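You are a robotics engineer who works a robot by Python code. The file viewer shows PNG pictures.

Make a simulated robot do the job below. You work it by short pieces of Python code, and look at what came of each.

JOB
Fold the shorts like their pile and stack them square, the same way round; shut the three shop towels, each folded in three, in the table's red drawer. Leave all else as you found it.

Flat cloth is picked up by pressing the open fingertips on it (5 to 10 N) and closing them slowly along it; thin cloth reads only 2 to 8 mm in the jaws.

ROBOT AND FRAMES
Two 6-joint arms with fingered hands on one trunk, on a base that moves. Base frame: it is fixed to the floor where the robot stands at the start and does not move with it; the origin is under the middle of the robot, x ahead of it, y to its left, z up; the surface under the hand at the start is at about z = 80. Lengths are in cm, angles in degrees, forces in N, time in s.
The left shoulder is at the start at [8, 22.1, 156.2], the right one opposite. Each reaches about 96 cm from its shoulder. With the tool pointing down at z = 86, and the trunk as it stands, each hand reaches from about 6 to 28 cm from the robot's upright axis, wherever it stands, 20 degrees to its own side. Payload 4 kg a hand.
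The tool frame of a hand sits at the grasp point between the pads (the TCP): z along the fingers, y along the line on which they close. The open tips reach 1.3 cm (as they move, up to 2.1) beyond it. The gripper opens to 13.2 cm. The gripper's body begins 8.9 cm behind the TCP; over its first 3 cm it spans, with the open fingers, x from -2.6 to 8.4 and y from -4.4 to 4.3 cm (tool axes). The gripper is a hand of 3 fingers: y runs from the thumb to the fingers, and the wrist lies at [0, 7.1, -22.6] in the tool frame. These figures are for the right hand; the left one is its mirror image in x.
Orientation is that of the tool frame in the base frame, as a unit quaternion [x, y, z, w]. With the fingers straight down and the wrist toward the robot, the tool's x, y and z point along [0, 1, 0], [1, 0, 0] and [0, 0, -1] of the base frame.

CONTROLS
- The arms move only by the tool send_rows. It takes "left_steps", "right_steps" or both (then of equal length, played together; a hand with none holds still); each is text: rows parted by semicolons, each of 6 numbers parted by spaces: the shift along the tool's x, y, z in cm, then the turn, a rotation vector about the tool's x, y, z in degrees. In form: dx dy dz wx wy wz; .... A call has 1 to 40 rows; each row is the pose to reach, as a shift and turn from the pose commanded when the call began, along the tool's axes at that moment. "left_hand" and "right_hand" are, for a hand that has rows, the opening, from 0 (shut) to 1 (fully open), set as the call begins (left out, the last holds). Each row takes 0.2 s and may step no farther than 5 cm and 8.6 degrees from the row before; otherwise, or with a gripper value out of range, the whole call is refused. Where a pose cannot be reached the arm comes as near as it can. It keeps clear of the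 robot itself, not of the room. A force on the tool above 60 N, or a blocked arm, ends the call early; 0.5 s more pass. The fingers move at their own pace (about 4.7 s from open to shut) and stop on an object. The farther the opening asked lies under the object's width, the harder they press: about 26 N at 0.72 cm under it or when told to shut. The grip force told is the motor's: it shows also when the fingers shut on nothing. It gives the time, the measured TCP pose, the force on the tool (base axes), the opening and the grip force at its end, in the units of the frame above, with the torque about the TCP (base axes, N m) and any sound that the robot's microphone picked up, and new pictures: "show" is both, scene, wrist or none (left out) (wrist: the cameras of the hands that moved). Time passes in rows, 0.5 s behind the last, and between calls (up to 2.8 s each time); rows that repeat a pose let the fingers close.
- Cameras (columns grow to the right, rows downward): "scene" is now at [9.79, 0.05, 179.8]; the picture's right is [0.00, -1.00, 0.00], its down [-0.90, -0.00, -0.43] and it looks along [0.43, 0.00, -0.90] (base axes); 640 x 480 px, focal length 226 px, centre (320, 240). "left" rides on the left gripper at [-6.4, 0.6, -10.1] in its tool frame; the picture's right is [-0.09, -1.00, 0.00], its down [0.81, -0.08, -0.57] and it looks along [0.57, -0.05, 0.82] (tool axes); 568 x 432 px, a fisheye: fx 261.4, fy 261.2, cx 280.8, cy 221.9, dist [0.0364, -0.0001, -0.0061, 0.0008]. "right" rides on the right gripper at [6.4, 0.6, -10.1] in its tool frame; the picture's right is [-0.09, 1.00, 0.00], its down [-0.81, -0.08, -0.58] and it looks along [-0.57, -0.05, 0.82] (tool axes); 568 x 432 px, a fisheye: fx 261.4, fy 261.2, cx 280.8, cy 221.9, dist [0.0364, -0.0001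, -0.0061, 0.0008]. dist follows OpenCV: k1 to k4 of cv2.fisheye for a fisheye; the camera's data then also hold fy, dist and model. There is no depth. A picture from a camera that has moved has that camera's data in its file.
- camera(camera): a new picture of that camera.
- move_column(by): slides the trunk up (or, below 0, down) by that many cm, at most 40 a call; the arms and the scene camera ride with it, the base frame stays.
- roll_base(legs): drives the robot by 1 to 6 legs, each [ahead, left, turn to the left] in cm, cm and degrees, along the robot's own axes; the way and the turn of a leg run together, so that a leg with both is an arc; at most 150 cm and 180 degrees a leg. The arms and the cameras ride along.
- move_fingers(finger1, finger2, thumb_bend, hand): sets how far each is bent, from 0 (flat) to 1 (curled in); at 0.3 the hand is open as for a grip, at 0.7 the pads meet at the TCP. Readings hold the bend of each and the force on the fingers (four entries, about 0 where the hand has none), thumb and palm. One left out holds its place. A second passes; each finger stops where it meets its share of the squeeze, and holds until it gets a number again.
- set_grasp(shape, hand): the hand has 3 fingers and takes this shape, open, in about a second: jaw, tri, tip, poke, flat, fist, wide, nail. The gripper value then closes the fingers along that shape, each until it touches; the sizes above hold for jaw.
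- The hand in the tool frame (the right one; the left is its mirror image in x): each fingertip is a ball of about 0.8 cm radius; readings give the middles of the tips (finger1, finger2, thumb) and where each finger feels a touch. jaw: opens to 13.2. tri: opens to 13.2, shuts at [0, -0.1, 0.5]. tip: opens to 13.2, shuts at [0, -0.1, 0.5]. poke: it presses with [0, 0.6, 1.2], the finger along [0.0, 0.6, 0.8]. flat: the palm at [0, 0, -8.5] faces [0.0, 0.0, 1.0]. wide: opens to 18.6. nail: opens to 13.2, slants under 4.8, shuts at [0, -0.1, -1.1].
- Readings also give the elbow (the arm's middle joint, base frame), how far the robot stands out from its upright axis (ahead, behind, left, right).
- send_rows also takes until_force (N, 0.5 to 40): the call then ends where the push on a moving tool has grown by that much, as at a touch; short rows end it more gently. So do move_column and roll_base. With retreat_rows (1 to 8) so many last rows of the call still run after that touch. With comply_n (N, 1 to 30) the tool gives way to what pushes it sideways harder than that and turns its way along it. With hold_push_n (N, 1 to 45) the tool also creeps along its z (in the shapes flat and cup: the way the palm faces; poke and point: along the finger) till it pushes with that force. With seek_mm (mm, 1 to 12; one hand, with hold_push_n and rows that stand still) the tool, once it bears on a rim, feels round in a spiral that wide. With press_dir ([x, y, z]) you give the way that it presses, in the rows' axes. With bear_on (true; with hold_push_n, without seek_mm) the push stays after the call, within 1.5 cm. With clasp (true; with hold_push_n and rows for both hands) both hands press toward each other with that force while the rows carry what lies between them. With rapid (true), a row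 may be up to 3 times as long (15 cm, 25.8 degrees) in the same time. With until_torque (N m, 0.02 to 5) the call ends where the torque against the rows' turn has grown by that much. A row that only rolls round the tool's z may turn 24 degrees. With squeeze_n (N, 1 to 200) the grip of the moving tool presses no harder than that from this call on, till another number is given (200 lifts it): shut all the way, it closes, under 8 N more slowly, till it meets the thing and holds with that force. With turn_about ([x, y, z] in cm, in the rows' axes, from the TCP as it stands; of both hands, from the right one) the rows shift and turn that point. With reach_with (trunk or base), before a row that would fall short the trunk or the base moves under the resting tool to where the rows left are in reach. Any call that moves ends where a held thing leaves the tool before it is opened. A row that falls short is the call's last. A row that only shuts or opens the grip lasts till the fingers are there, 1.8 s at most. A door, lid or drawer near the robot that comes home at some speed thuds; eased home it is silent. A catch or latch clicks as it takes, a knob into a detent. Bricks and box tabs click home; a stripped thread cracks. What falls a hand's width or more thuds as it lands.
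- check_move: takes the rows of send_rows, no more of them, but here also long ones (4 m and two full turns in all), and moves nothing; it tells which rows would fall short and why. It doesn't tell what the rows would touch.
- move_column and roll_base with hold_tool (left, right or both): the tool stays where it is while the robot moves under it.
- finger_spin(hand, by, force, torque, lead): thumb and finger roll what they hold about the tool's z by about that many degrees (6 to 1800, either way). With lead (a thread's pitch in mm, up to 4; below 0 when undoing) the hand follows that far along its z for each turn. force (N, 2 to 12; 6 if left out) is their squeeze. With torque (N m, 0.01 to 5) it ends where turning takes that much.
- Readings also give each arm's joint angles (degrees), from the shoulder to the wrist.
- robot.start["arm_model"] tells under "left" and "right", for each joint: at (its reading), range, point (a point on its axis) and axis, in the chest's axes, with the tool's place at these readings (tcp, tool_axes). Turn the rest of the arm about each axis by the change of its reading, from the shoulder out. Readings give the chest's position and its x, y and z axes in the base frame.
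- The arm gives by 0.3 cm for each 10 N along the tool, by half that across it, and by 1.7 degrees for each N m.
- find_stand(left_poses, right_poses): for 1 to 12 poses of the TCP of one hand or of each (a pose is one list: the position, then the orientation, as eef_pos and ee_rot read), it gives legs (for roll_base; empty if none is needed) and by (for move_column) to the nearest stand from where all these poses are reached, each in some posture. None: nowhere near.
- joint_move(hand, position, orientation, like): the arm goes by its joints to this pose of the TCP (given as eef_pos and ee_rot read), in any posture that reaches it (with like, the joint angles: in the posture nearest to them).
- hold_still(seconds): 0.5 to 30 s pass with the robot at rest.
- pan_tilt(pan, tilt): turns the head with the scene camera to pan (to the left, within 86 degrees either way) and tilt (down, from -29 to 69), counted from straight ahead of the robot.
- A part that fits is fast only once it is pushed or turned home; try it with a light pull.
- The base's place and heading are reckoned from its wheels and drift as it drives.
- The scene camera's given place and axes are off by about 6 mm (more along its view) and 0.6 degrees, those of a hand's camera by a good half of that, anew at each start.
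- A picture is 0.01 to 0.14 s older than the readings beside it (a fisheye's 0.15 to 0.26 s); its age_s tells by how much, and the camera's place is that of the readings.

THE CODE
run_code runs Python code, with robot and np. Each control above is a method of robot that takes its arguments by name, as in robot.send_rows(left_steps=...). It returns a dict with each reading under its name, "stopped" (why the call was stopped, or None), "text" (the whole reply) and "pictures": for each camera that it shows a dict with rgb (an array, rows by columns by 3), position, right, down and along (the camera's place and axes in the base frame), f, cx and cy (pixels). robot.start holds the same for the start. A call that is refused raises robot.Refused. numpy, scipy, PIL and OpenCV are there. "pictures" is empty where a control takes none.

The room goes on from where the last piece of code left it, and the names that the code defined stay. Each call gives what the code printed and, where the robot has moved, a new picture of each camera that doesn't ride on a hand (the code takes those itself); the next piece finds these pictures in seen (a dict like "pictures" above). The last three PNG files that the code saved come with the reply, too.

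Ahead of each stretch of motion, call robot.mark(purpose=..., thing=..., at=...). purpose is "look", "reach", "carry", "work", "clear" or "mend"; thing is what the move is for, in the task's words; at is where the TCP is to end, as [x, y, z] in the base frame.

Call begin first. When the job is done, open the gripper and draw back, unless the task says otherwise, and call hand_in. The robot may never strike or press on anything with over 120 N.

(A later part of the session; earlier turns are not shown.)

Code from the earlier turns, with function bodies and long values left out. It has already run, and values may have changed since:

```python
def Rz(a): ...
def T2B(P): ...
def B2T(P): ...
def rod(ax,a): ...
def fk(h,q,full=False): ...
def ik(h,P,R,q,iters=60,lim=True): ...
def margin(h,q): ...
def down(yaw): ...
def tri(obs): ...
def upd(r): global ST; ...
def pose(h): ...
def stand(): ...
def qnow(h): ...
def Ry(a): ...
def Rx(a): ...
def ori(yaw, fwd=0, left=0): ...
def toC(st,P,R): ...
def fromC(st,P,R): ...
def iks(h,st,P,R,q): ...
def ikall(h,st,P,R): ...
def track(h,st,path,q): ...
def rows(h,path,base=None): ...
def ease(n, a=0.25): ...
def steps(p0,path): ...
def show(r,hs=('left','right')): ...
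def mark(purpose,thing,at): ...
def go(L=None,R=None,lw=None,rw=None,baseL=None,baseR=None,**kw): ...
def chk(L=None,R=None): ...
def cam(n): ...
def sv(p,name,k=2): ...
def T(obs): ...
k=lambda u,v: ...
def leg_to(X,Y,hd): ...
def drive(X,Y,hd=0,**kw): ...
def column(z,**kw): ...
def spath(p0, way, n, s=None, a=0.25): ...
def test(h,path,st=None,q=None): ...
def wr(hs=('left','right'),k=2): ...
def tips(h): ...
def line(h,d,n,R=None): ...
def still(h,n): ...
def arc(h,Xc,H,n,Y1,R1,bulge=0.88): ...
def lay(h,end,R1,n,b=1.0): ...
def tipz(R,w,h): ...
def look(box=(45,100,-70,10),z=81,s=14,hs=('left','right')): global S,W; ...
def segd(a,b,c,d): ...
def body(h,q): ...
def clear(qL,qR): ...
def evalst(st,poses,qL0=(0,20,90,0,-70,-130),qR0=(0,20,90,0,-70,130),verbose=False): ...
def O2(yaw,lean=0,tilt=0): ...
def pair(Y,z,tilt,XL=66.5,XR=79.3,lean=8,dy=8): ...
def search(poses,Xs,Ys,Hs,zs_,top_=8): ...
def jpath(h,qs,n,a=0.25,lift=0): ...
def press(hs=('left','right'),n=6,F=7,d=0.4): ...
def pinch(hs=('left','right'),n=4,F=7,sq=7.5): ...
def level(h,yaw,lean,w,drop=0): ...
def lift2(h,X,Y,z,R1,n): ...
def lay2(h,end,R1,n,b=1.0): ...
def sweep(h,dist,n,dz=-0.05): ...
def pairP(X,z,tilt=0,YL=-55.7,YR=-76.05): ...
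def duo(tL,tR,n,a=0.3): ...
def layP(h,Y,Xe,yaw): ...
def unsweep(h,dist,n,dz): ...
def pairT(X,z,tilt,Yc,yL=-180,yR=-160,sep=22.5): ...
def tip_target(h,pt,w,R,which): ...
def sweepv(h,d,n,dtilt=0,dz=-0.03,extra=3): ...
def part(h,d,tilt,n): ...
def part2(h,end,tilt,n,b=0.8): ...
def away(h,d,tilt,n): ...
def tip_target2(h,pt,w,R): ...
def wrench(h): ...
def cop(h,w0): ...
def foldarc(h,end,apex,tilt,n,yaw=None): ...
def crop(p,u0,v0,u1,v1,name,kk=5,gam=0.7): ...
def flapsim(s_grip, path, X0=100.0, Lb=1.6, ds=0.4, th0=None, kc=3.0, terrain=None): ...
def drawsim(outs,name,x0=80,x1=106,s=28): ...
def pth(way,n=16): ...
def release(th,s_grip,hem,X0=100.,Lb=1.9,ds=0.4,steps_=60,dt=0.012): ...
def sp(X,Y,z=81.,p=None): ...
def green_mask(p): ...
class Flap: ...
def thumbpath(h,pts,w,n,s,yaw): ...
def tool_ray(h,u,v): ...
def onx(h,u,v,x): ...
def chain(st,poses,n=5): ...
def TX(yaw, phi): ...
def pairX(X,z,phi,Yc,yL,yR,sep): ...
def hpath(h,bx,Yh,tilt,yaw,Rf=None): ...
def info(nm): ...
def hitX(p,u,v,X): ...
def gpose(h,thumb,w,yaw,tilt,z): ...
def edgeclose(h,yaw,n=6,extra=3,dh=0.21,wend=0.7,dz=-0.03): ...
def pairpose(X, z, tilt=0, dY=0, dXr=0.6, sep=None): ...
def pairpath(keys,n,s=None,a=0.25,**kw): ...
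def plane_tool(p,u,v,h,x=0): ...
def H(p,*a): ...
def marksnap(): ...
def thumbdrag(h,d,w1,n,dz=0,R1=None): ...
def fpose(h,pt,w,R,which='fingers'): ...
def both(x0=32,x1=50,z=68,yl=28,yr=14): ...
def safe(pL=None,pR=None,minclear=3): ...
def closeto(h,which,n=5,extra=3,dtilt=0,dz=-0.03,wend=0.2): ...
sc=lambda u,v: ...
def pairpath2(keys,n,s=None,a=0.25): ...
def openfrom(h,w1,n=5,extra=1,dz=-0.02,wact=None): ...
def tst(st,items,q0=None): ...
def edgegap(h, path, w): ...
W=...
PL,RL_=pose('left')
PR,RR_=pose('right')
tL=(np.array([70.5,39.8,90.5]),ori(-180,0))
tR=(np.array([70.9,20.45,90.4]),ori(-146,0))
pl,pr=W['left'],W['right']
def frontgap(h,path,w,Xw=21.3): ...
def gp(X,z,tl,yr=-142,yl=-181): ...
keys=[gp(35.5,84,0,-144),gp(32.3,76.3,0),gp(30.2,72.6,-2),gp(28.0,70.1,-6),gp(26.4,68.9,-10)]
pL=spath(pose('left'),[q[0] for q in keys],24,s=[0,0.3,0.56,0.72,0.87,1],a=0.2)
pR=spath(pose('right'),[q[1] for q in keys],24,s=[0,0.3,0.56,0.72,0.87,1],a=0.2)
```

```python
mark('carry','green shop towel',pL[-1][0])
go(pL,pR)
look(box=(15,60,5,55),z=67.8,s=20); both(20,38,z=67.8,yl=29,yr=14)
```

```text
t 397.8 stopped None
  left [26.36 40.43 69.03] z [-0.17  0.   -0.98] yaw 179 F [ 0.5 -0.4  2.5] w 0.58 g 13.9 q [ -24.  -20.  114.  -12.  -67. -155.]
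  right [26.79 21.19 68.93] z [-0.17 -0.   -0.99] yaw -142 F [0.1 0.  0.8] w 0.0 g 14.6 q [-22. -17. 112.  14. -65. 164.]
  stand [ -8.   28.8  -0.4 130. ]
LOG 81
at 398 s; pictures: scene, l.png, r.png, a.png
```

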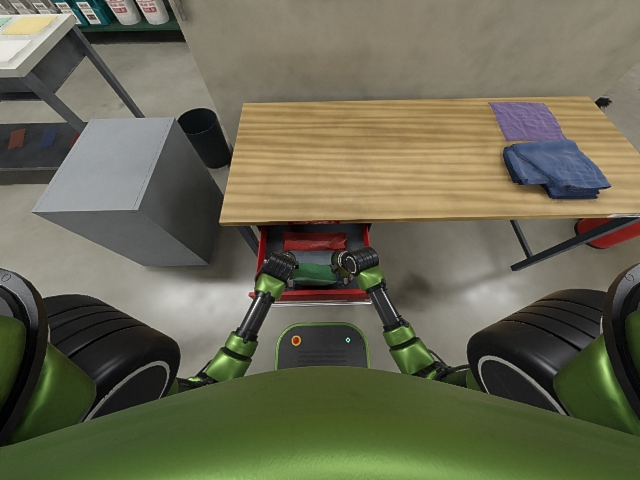

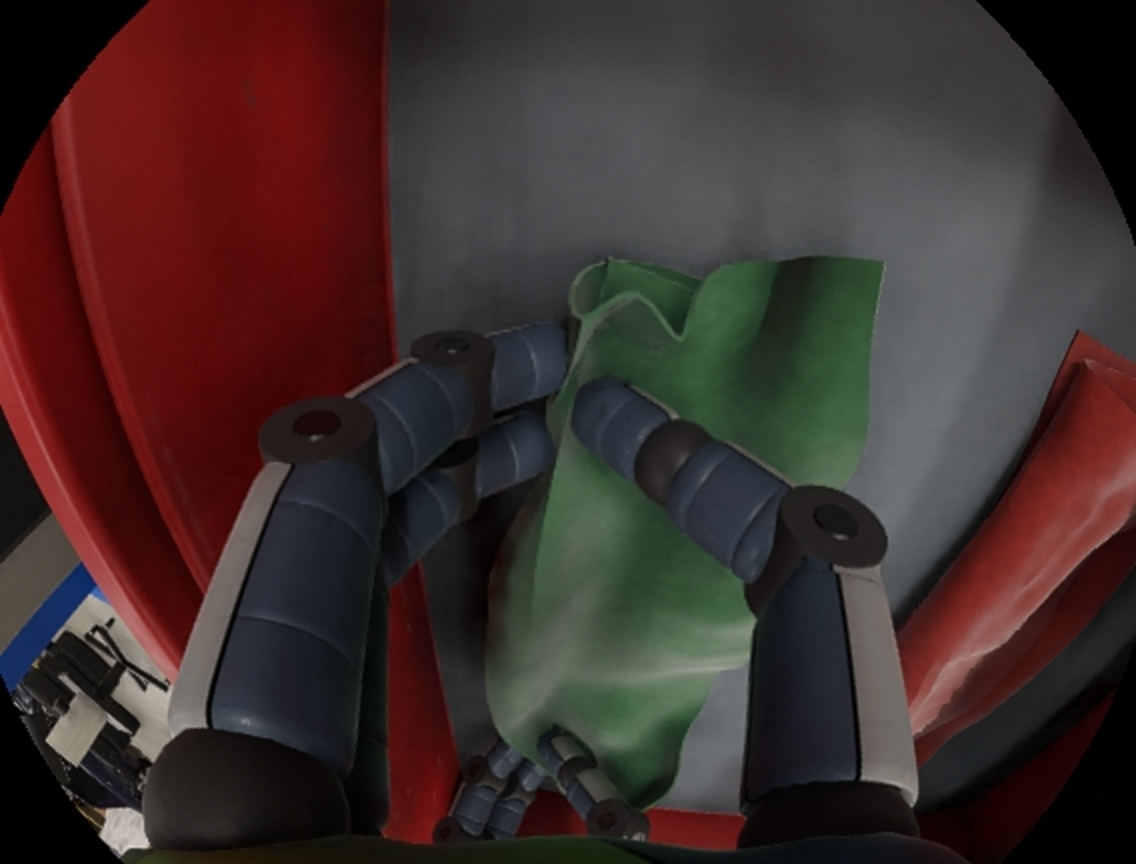

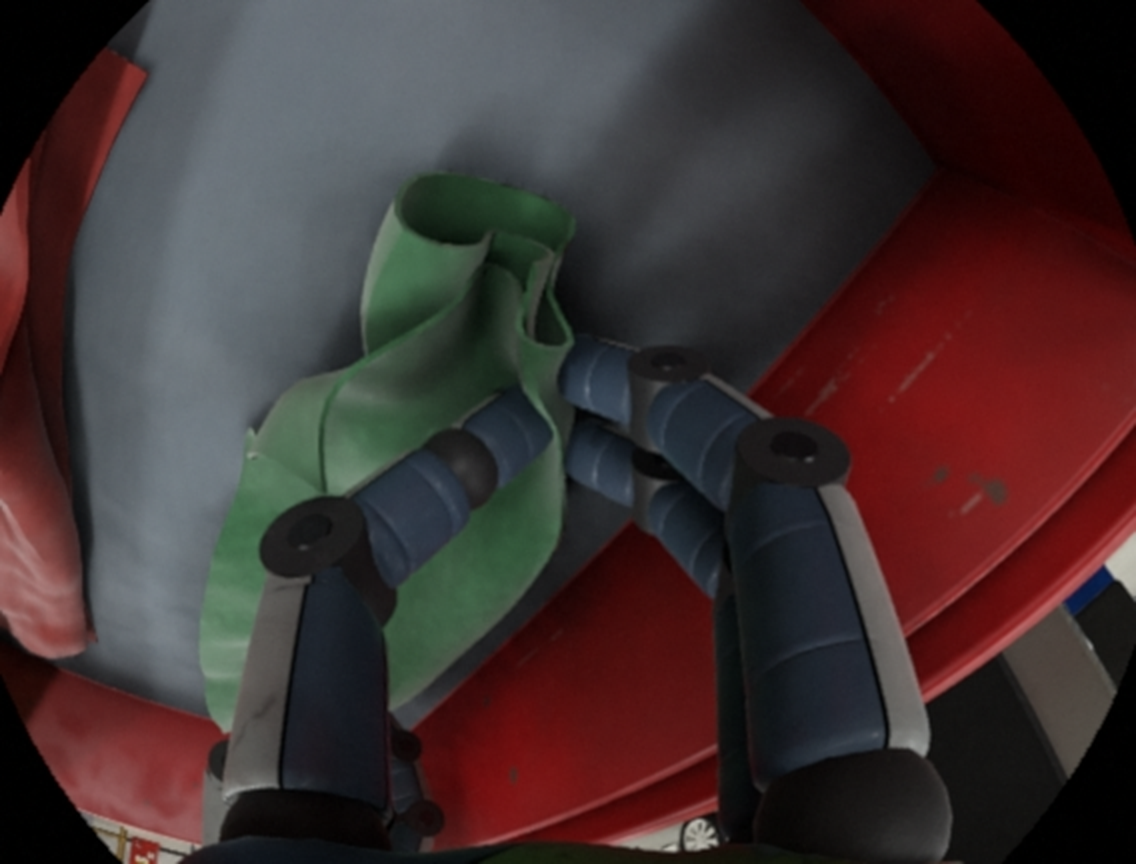

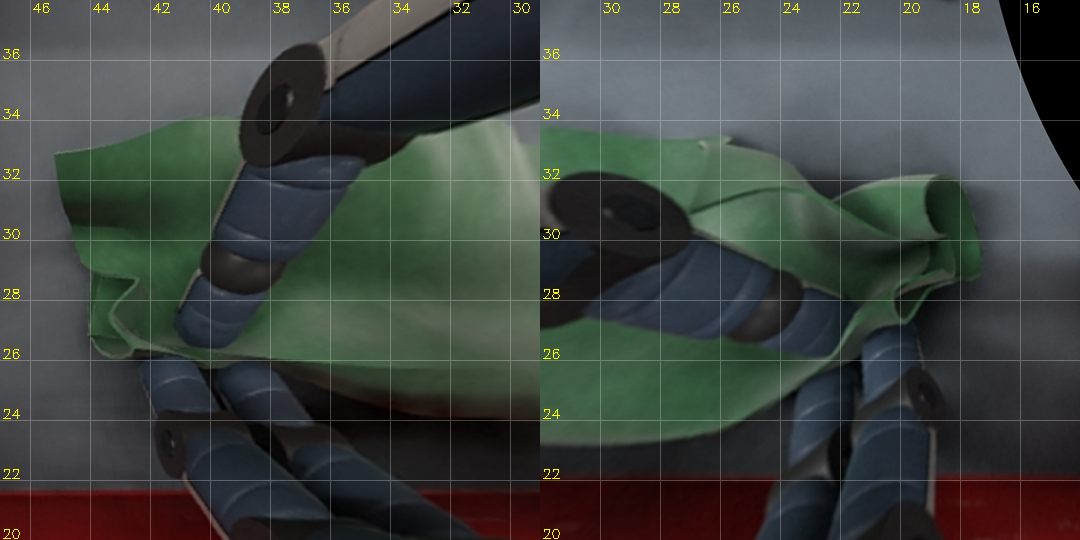

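```python
PL,RL_=pose('left'); PR,RR_=pose('right')
def rel(P,R,dx,dy):
    a=(P+[dx,dy,0.25],R)
    return spath((P,R),[a],4)+spath(a,[(P+[dx+0.1,dy,2.0],R),(P+[dx+0.5,dy,5.5],R)],6)
pL=rel(PL,RL_,0.5,0); pR=rel(PR,RR_,0.5,0.3)
print(frontgap('left',pL[3:],2.0),frontgap('right',pR[3:],2.0))
if safe(pL,pR):
    mark('clear','green shop towel',pL[-1][0])
    go(pL,pR,lw=2.0,rw=2.0)
    look(box=(15,60,5,55),z=67.8,s=20); both(20,38,z=67.8,yl=29,yr=14)
```

```text
0.54 0.86
OK every row is in reach | err 0.02 0.02 margin 14.1 6.2 clear 9.9
t 400.6 stopped None
  left [27.35 40.4  74.47] z [-0.17  0.   -0.98] yaw 179 F [-0.1  0.3  0.1] w 2.11 g 0.1 q [ -23.  -18.  122.  -11.  -76. -158.]
  right [27.89 21.44 74.35] z [-0.17 -0.   -0.99] yaw -142 F [ 0.   0.2 -1.5] w 2.02 g 0.0 q [-22. -14. 119.  14. -75. 166.]
  stand [ -8.   28.8  -0.4 130. ]
LOG 82
at 401 s; pictures: scene, l.png, r.png, a.png
```

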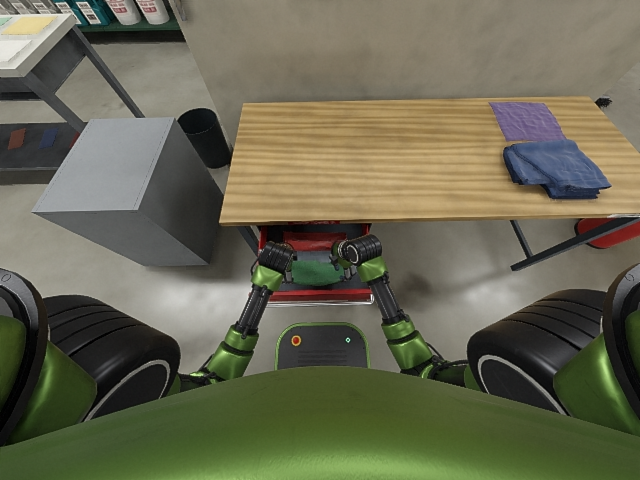

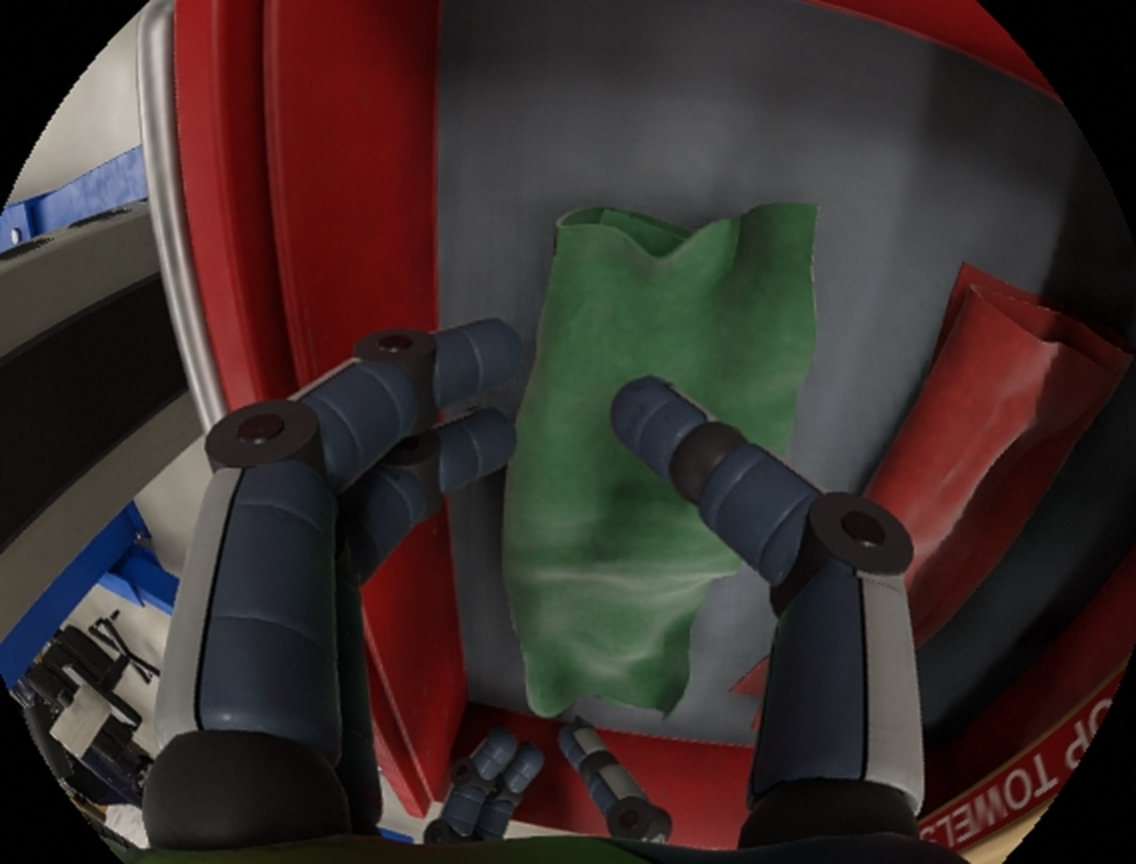

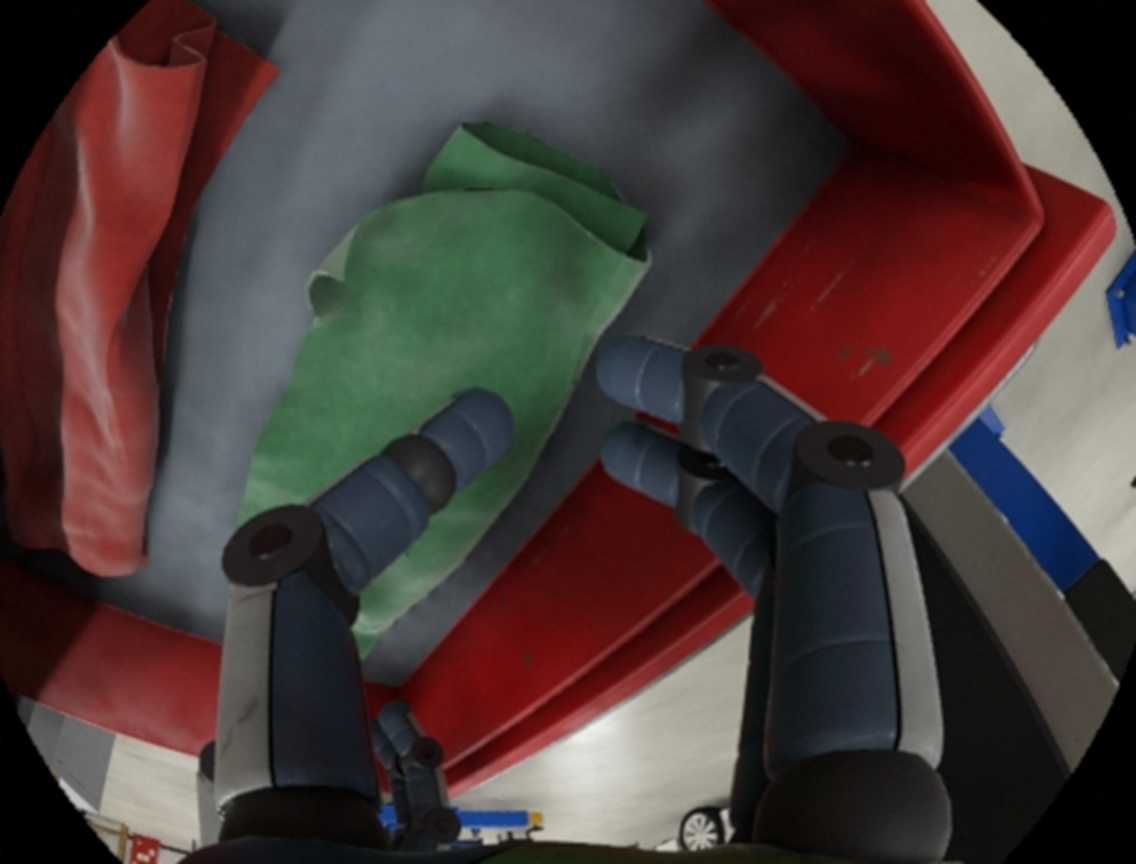

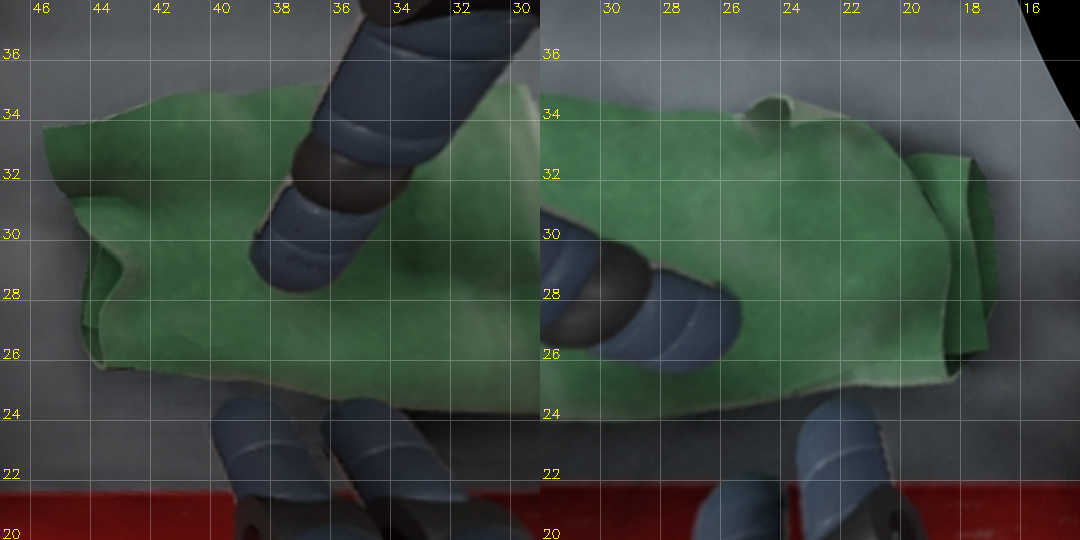

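```python
RLq=TX(-180,-1.5); RRq=TX(-143,-1.5)
a0=(np.array([30.6,40.0,68.75]),RLq); b0=(np.array([30.6,22.3,68.75]),RRq)
pL=spath(pose('left'),[(a0[0]+[-0.2,0,2.6],RLq),a0],8); pR=spath(pose('right'),[(b0[0]+[-0.2,0,2.6],RRq),b0],8)
pL2=[(a0[0]+[0,0,-0.25],RLq)]*2+spath((a0[0]+[0,0,-0.25],RLq),[(a0[0]+[-3.0,0,-0.25],RLq)],5); pR2=[(b0[0]+[0,0,-0.25],RRq)]*2+spath((b0[0]+[0,0,-0.25],RRq),[(b0[0]+[-2.6,0,-0.25],RRq)],5)
print(frontgap('left',pL2,2.0,21.2),frontgap('right',pR2,2.0,21.2))
if safe(pL+pL2,pR+pR2):
    mark('carry','green shop towel',pL2[-1][0])
    go(pL,pR)
    go(pL2,pR2,hold_push_n=4)
    look(box=(15,60,5,55),z=67.8,s=20); both(19,37,z=67.8,yl=29,yr=14)
```

```text
0.74 0.95
OK every row is in reach | err 0.01 0.01 margin 14.4 4.3 clear 8.2
t 402.6 stopped None
  left [30.59 39.98 68.74] z [-0.03  0.   -1.  ] yaw 180 F [-0.6 -0.9  1.3] w 2.11 g 0.0 q [ -24.  -18.  112.  -17.  -59. -152.]
  right [30.6  22.29 68.75] z [-0.02 -0.01 -1.  ] yaw -143 F [ 0.3  0.2 -0.3] w 2.02 g 0.1 q [-25. -15. 109.  10. -57. 165.]
  stand [ -8.   28.8  -0.4 130. ]
t 404.7 stopped None
  left [27.58 40.01 68.63] z [-0.02  0.   -1.  ] yaw -180 F [ 0.9 -0.4  2.4] w 2.03 g 0.1 q [ -27.  -22.  115.  -20.  -58. -147.]
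  right [28.13 22.4  68.56] z [-0.02 -0.02 -1.  ] yaw -143 F [2.  0.2 5.4] w 2.02 g 0.1 q [-28. -19. 112.   7. -55. 168.]
  stand [ -8.   28.8  -0.4 130. ]
LOG 83
at 405 s; pictures: scene, l.png, r.png, a.png
```

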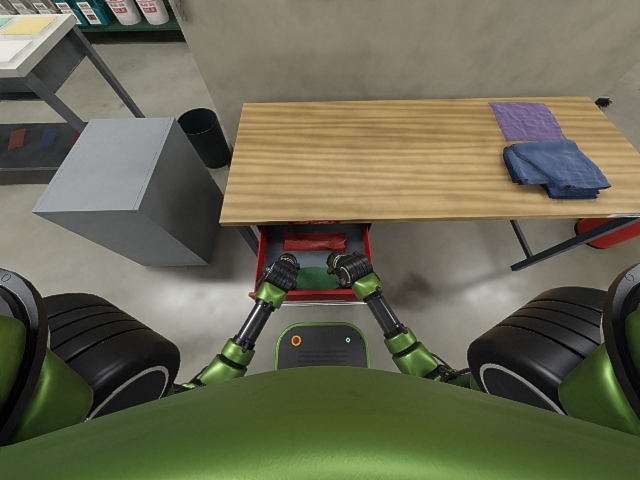

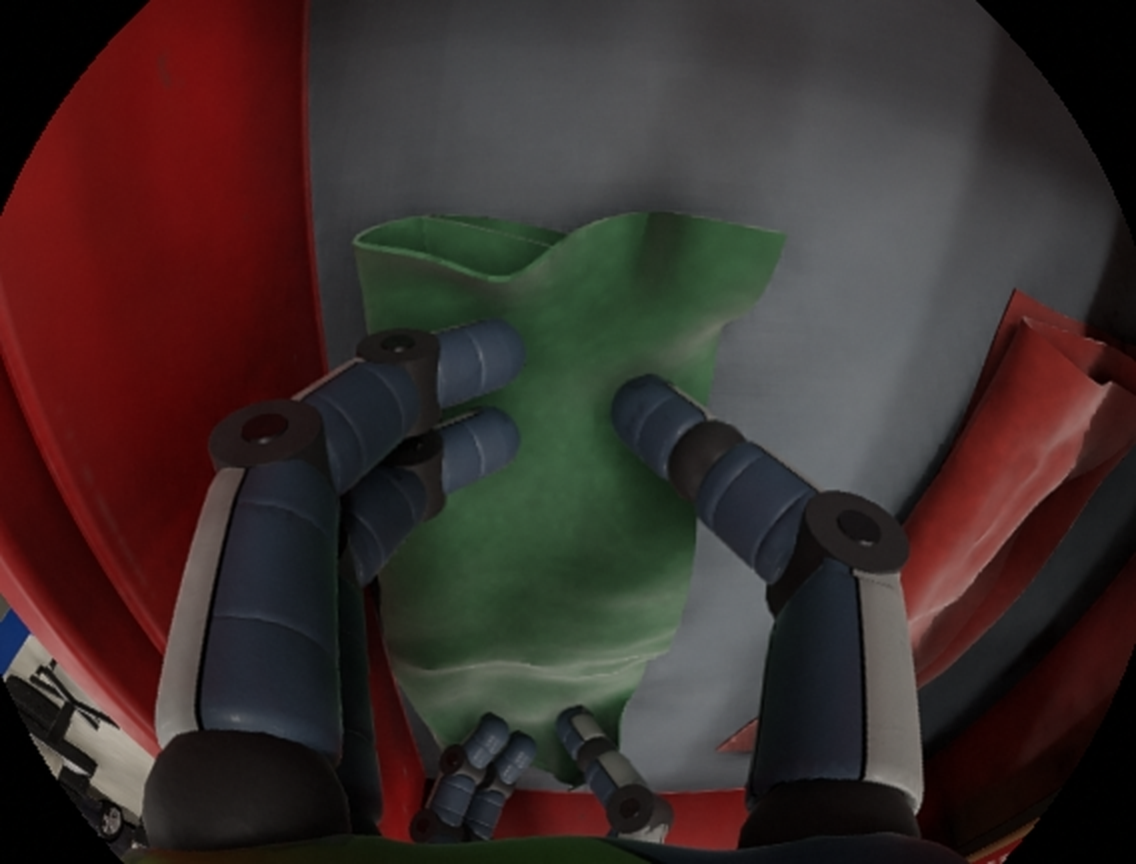

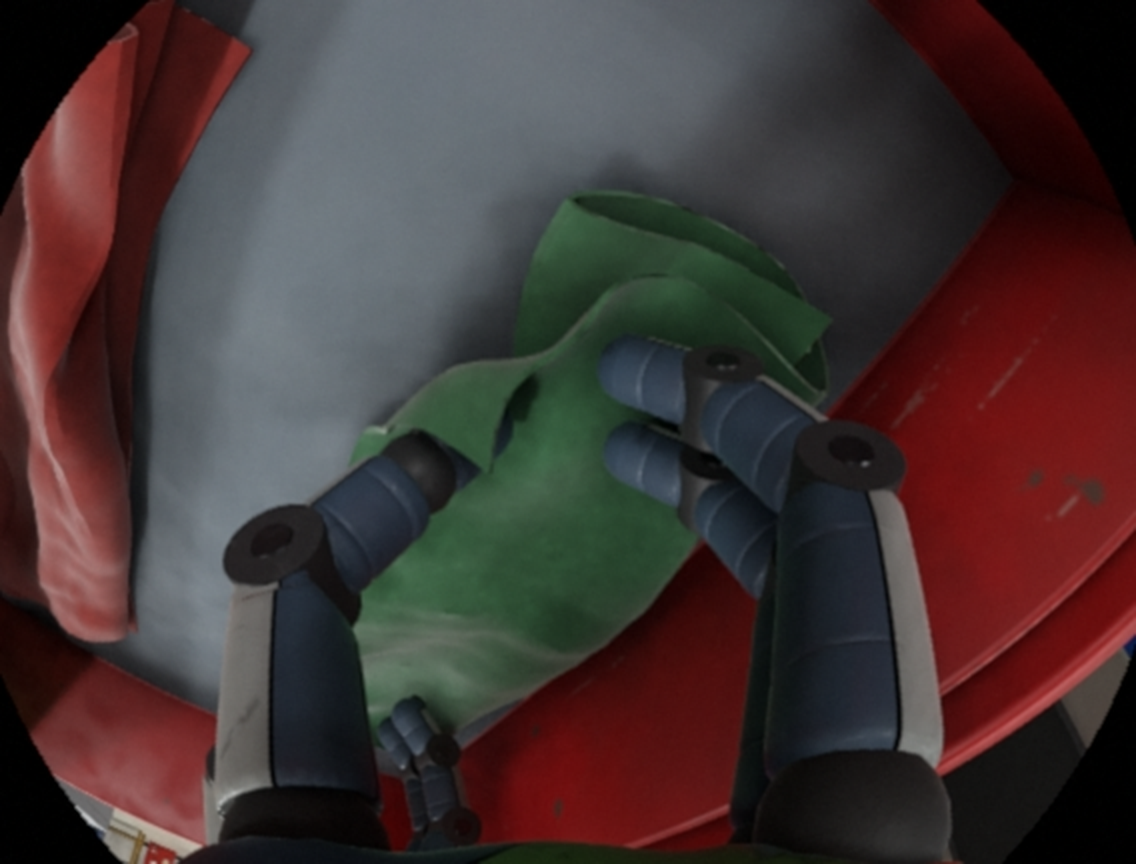

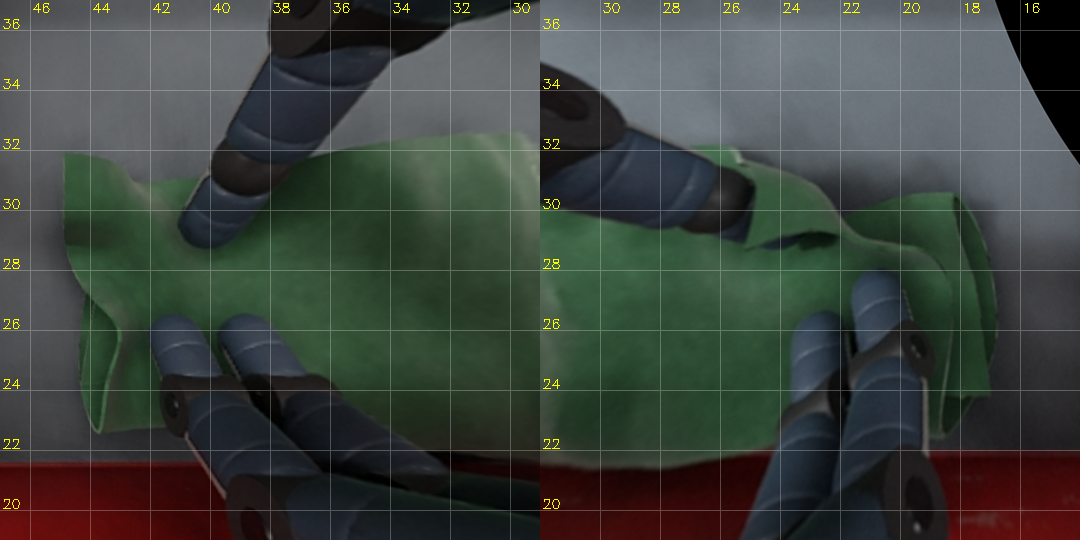

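```python
th=tips('right')[2]; print(th)
RRb=TX(-143,-9)
keys=[fpose('right',th+[0.7,-0.8,0.25],2.0,RRb,'thumb'),fpose('right',th+[2.8,-4.0,0.1],2.0,RRb,'thumb'),fpose('right',th+[3.8,-5.0,1.2],2.0,TX(-143,-6),'thumb'),fpose('right',th+[4.8,-4.6,5.5],2.0,TX(-144,0),'thumb')]
pR=spath(pose('right'),keys,12,s=[0,0.2,0.58,0.74,1],a=0.15)
PL,RL_=pose('left')
pL=[(PL,RL_)]*8+spath((PL,RL_),[(PL+[0.1,0,2],RL_),(PL+[2.0,-0.3,5.5],RL_)],4)
if safe(pL,pR):
    mark('work','green shop towel',keys[1][0])
    go(pL,pR)
    look(box=(15,60,5,55),z=67.8,s=20); both(19,45,z=67.8,yl=29,yr=14)
```

```text
[29.63 23.5  68.1 ]
OK every row is in reach | err 0.02 0.01 margin 19.7 3.8 clear 8.0
t 407.8 stopped None
  left [29.57 39.71 74.06] z [-0.02 -0.   -1.  ] yaw -180 F [-1.  -0.6  0.1] w 2.16 g 0.0 q [ -26.  -19.  122.  -17.  -67. -152.]
  right [32.8  17.75 73.8 ] z [-0.01 -0.   -1.  ] yaw -144 F [ 0.4 -0.6 -1. ] w 2.1 g 0.1 q [-15. -15. 117.  15. -66. 157.]
  stand [ -8.   28.8  -0.4 130. ]
LOG 84
at 408 s; pictures: scene, l.png, r.png, a.png
```

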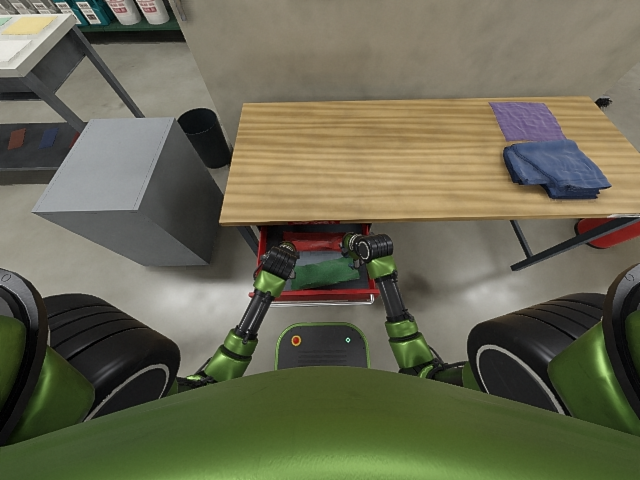

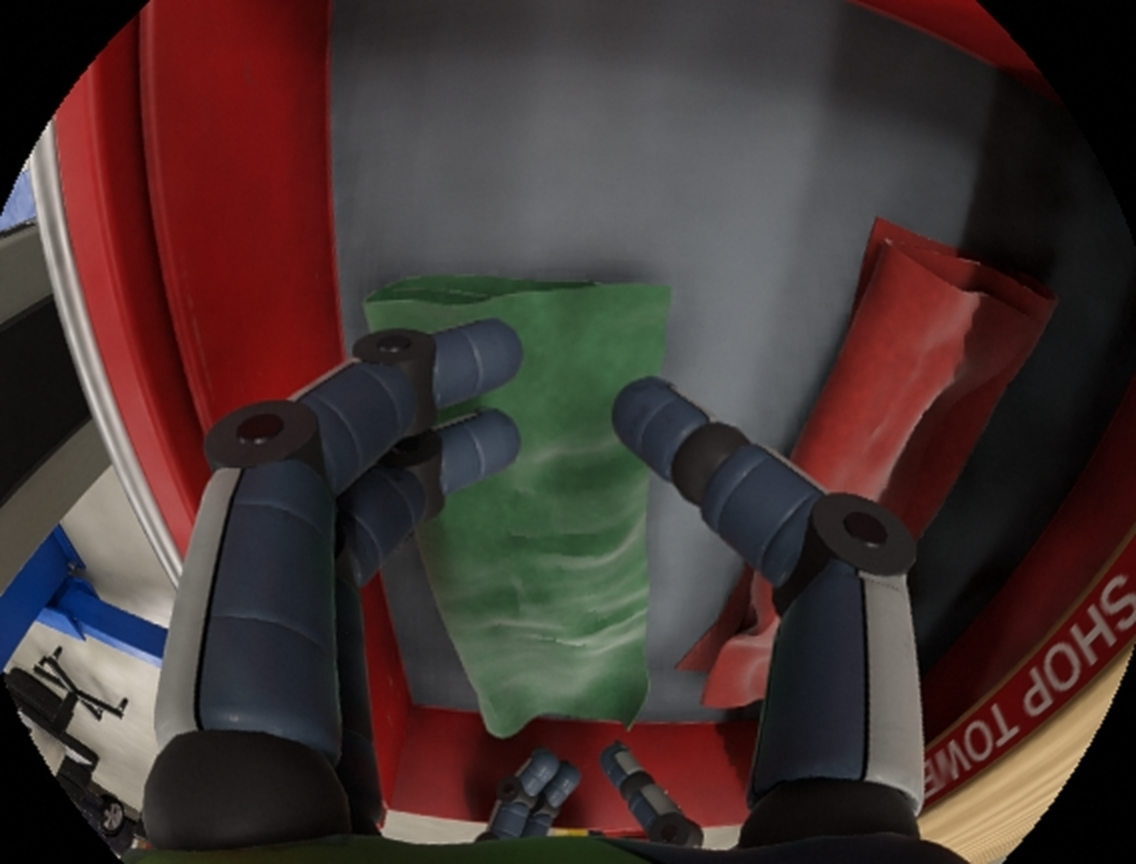

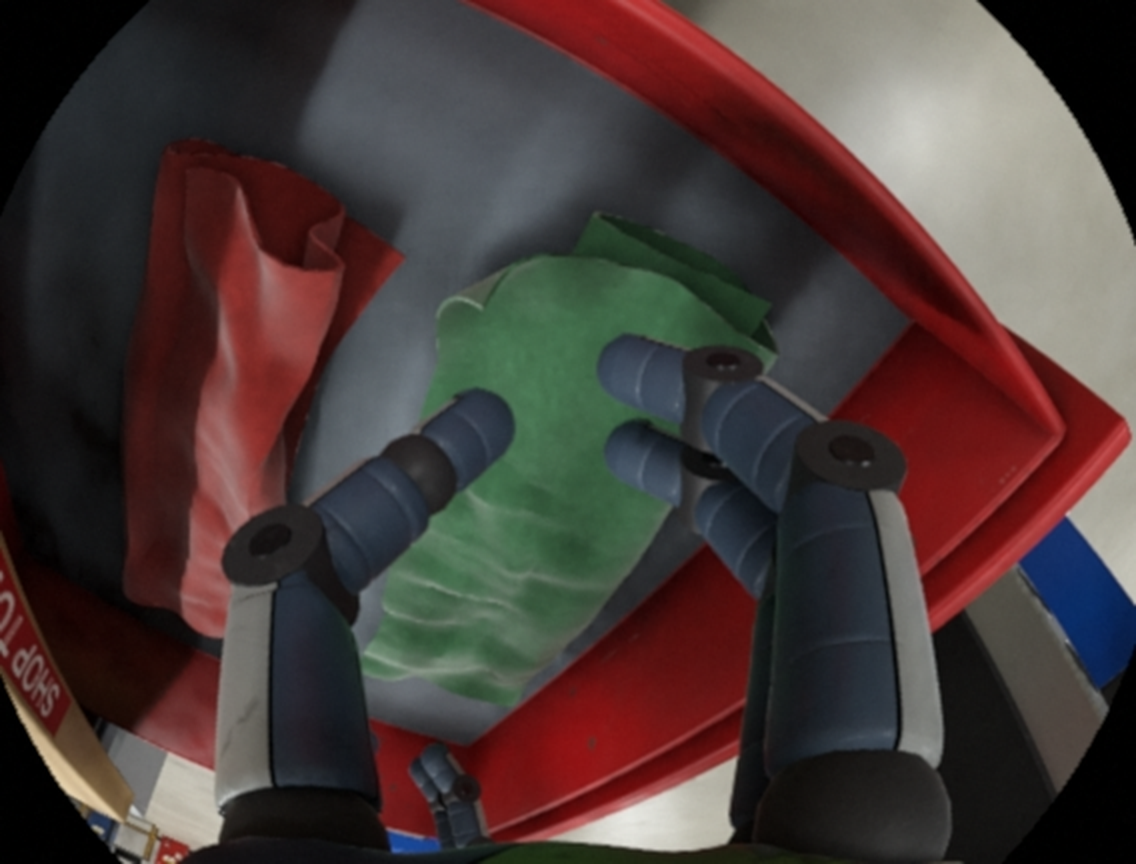

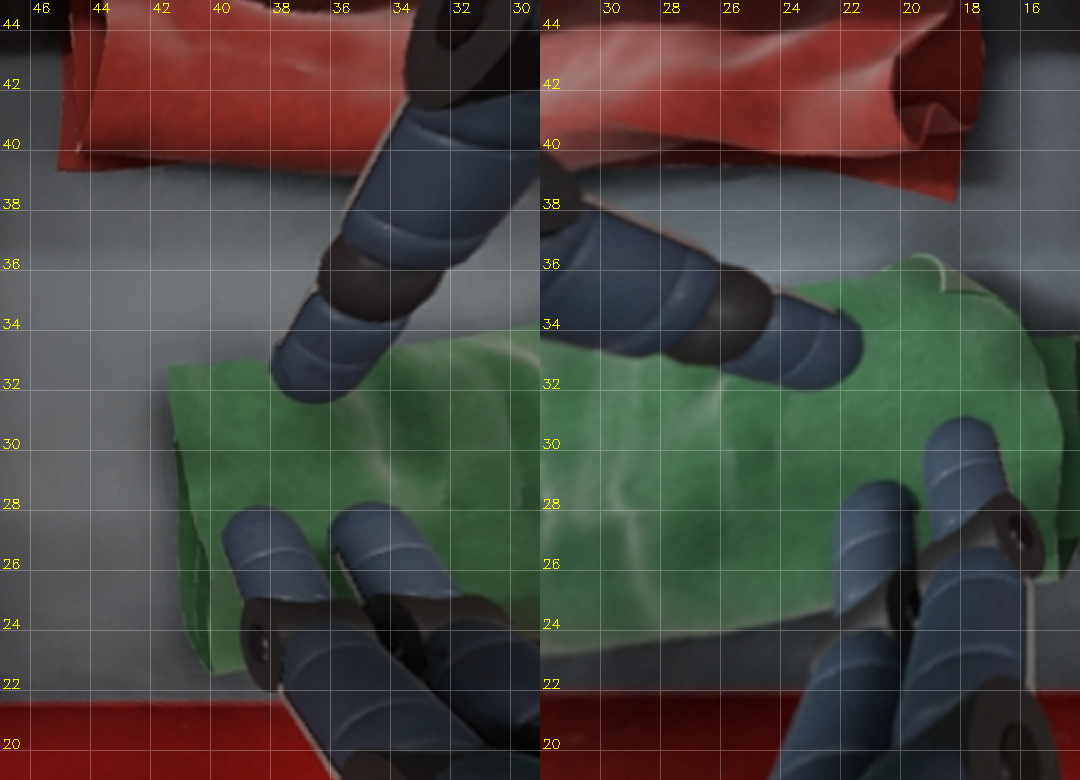

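```python
RRq=TX(-146,-1.0)
b0=(np.array([30.9,19.3,68.75]),RRq)
pR=spath(pose('right'),[(b0[0]+[0.3,-0.1,2.2],RRq),b0],6)
pR2=[(b0[0]+[0,0,-0.25],RRq)]*2+spath((b0[0]+[0,0,-0.25],RRq),[(b0[0]+[-3.1,0,-0.25],TX(-148,-1))],5)
print(frontgap('right',pR2,2.0,21.2))
if safe(None,pR+pR2):
    mark('mend','green shop towel',pR2[-1][0])
    go(R=pR)
    go(R=pR2,hold_push_n=4)
    # on to the red towel
    RLs=TX(-180,20); RRs=TX(-150,19); wl=0.9
    a1=fpose('left',[40.2,40.0,70.6],wl,RLs); b1=fpose('right',[40.3,22.0,70.9],wl,RRs)
    PR,RR_=pose('right')
    pR=spath((PR,RR_),[(PR+[0.05,0,1.8],RR_),(PR+[3,0.7,5.8],TX(-148,3)),(b1[0]+[-2,0,1.8],TX(-150,16)),b1],14)
    pL=[pose('left')]*3+spath(pose('left'),[(a1[0]+[-2.5,0,1.8],TX(-180,16)),a1],11)
    print(edgegap('left',pL,wl),edgegap('right',pR,wl))
    if safe(pL,pR):
        mark('reach','red shop towel',a1[0])
        go(pL,pR,lw=1.3,rw=1.3)
        look(box=(15,60,5,55),z=67.8,s=20)
```

```text
0.6
OK every row is in reach | err 0.00 0.02 margin 19.8 4.3 clear 11.0
t 410.0 stopped None
  right [30.93 19.3  68.79] z [-0.01 -0.01 -1.  ] yaw -146 F [ 0.7 -0.1  0.4] w 2.1 g 0.0 q [-20. -17. 111.  12. -56. 162.]
  stand [ -8.   28.8  -0.4 130. ]
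t 412.1 stopped None
  right [27.9  19.38 68.54] z [-0.01 -0.   -1.  ] yaw -148 F [ 1.6 -0.4  4.7] w 2.14 g 0.1 q [-23. -22. 114.   8. -53. 168.]
  stand [ -8.   28.8  -0.4 130. ]
1.48 1.92
OK every row is in reach | err 0.01 0.01 margin 19.6 4.1 clear 10.5
t 413.7 stopped stopped in row 6 (right hand): the held thing left the tool; the commanded pose is now the measured one
  left [30.78 39.76 74.03] z [ 0.01 -0.   -1.  ] yaw -180 F [-0.7  0.2 -0.7] w 1.26 g 0.0 q [ -25.  -19.  121.  -18.  -65. -152.]
  right [30.51 19.99 74.02] z [ 0.04  0.02 -1.  ] yaw -148 F [ 0.3 -0.3 -0.7] w 1.26 g 0.1 q [-21. -19. 120.   9. -60. 167.]
  stand [ -8.   28.8  -0.4 130. ]
LOG 85
at 414 s; pictures: scene, l.png, r.png, a.png
```

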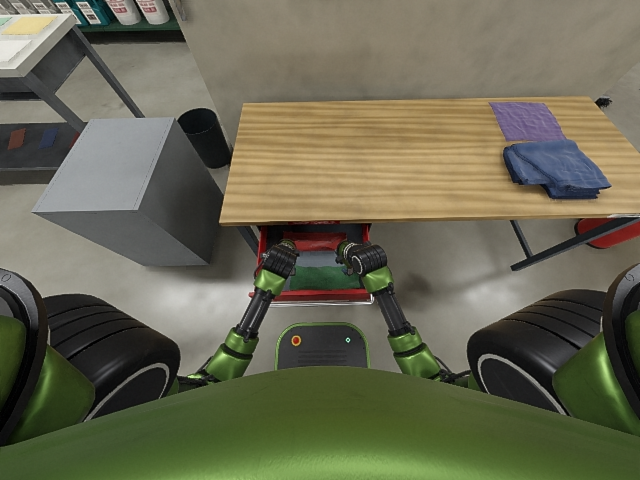

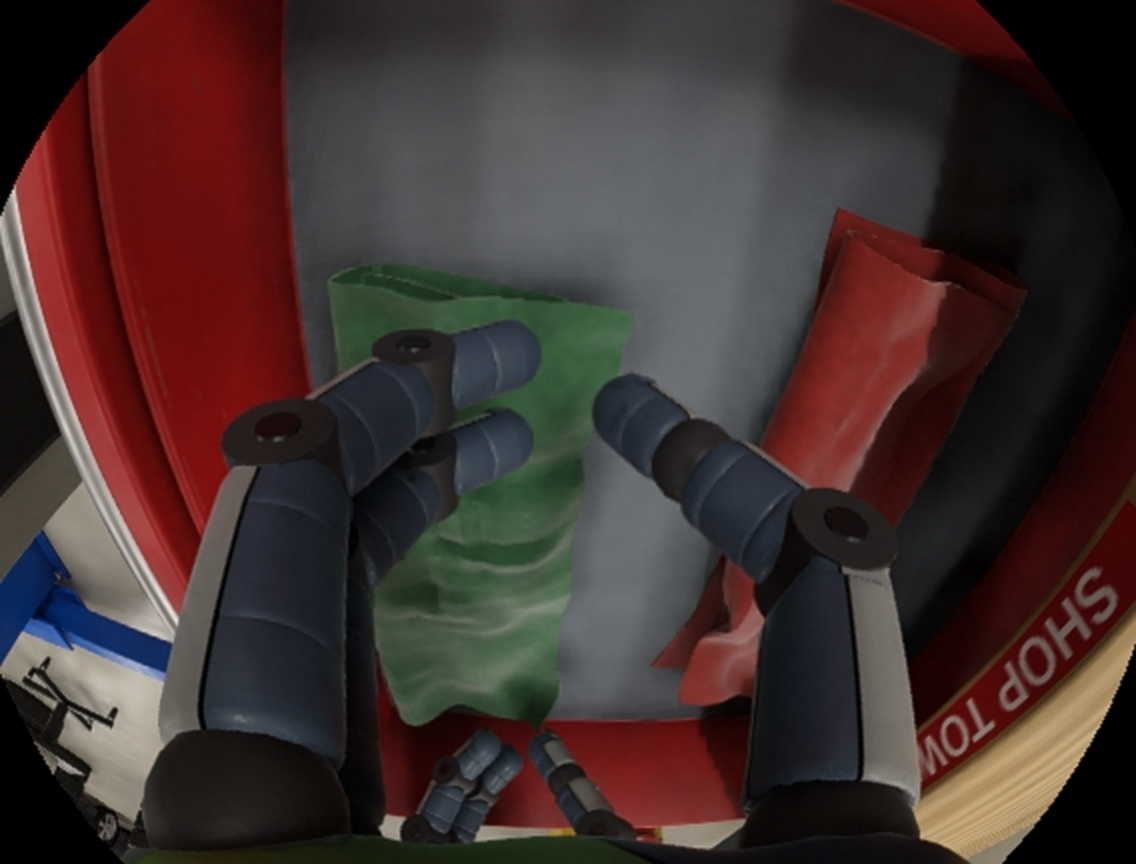

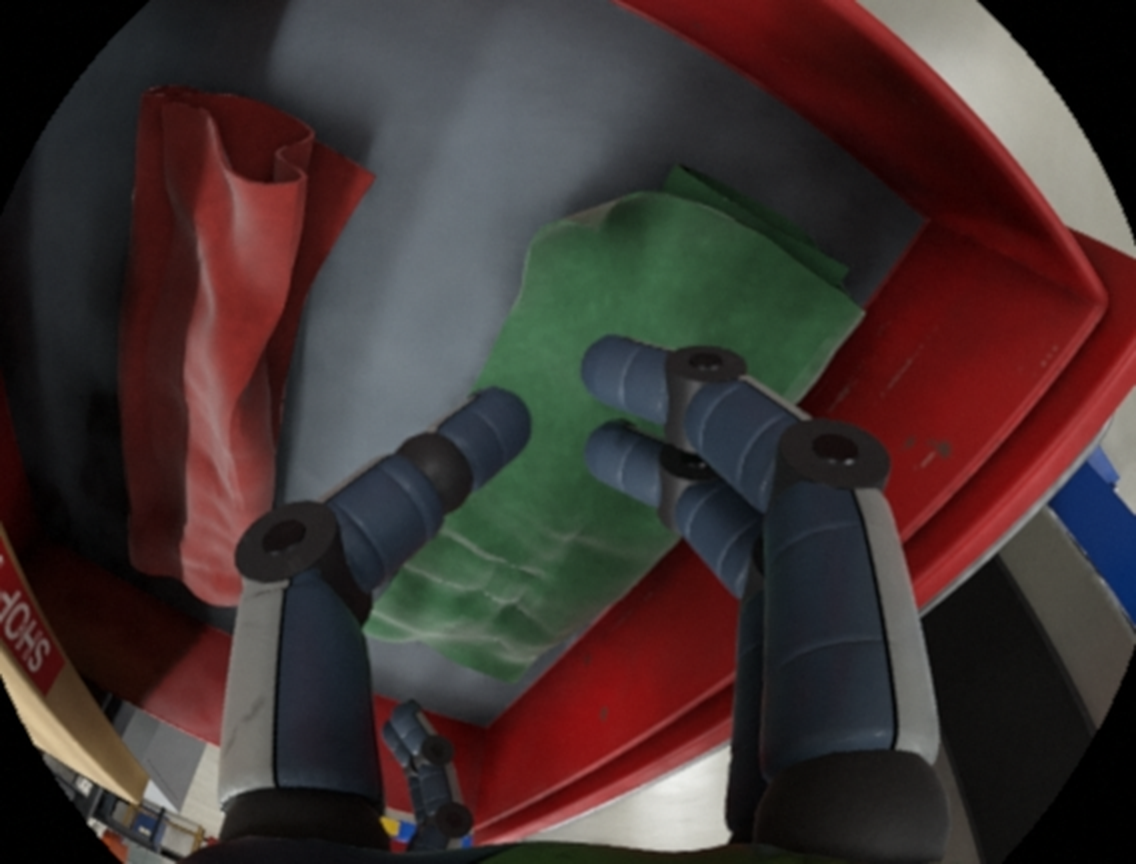

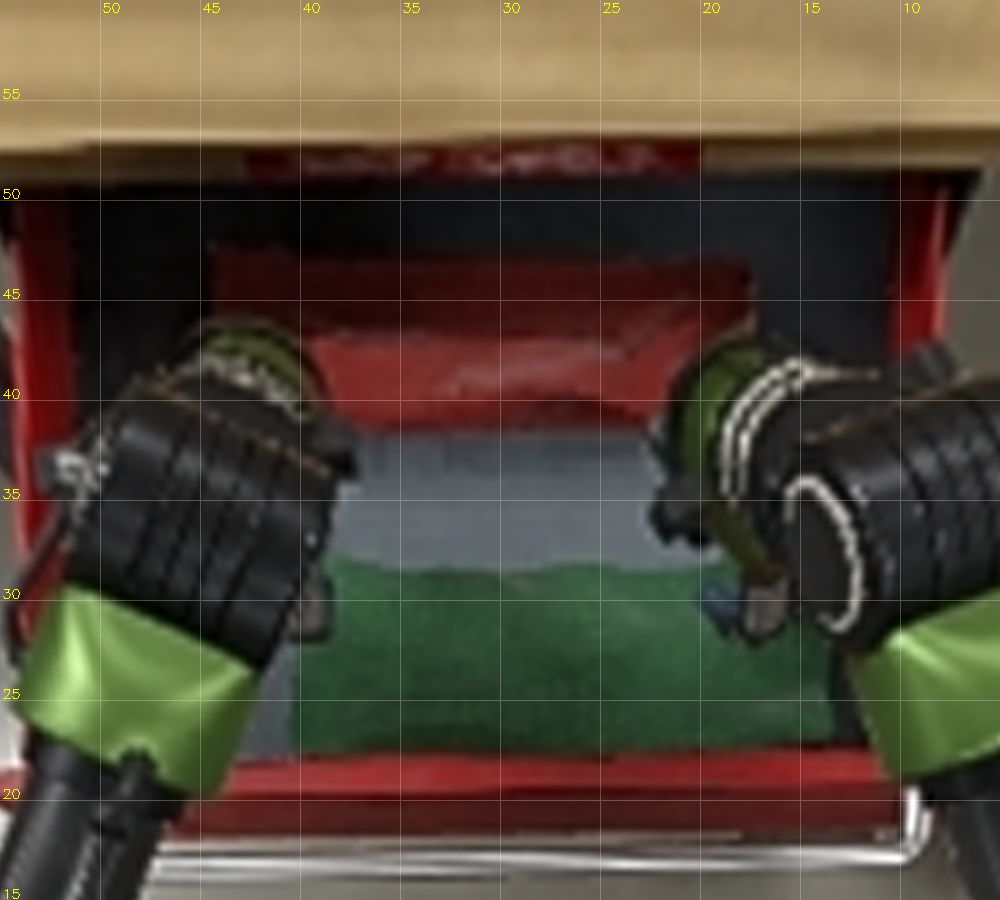

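```python
wl=1.26
a1=fpose('left',[40.3,39.5,68.35],wl,RLs); b1=fpose('right',[40.4,22.5,68.45],wl,RRs)
pL=spath(pose('left'),[(a1[0]+[-3,0,4.0],TX(-180,15)),(a1[0]+[-0.4,0,2.2],RLs),a1],12); pR=spath(pose('right'),[(b1[0]+[-3,-0.5,4.0],TX(-149,14)),(b1[0]+[-0.4,0,2.2],RRs),b1],12)
pL2=[(a1[0]+[0,0,-0.25],RLs)]*2+spath((a1[0]+[0,0,-0.25],RLs),[(a1[0]+[2.9,0,-0.25],TX(-180,24))],5); pR2=[(b1[0]+[0,0,-0.25],RRs)]*2+spath((b1[0]+[0,0,-0.25],RRs),[(b1[0]+[3.0,0,-0.25],TX(-149,22))],5)
print(pL2[-1][0],pR2[-1][0],edgegap('left',pL+pL2,wl),edgegap('right',pR+pR2,wl))
up=lambda p:[(p[0]+[-0.1,0,1.2],p[1]),(p[0]+[-1.2,0,2.8],p[1]),(p[0]+[-3,0,5.5],p[1]),(p[0]+[-3.5,0,8],p[1])]
print(edgegap('left',up(pL2[-1]),wl),edgegap('right',up(pR2[-1]),wl))
ok=safe(pL+pL2,pR+pR2)
```

```text
[44.37275038 39.5        69.05893512] [44.4299705  23.09465374 69.13832175] 0.32 -0.29
-0.45 -0.34
OK every row is in reach | err 0.02 0.02 margin 19.6 4.8 clear 9.9
at 414 s; pictures: scene
```

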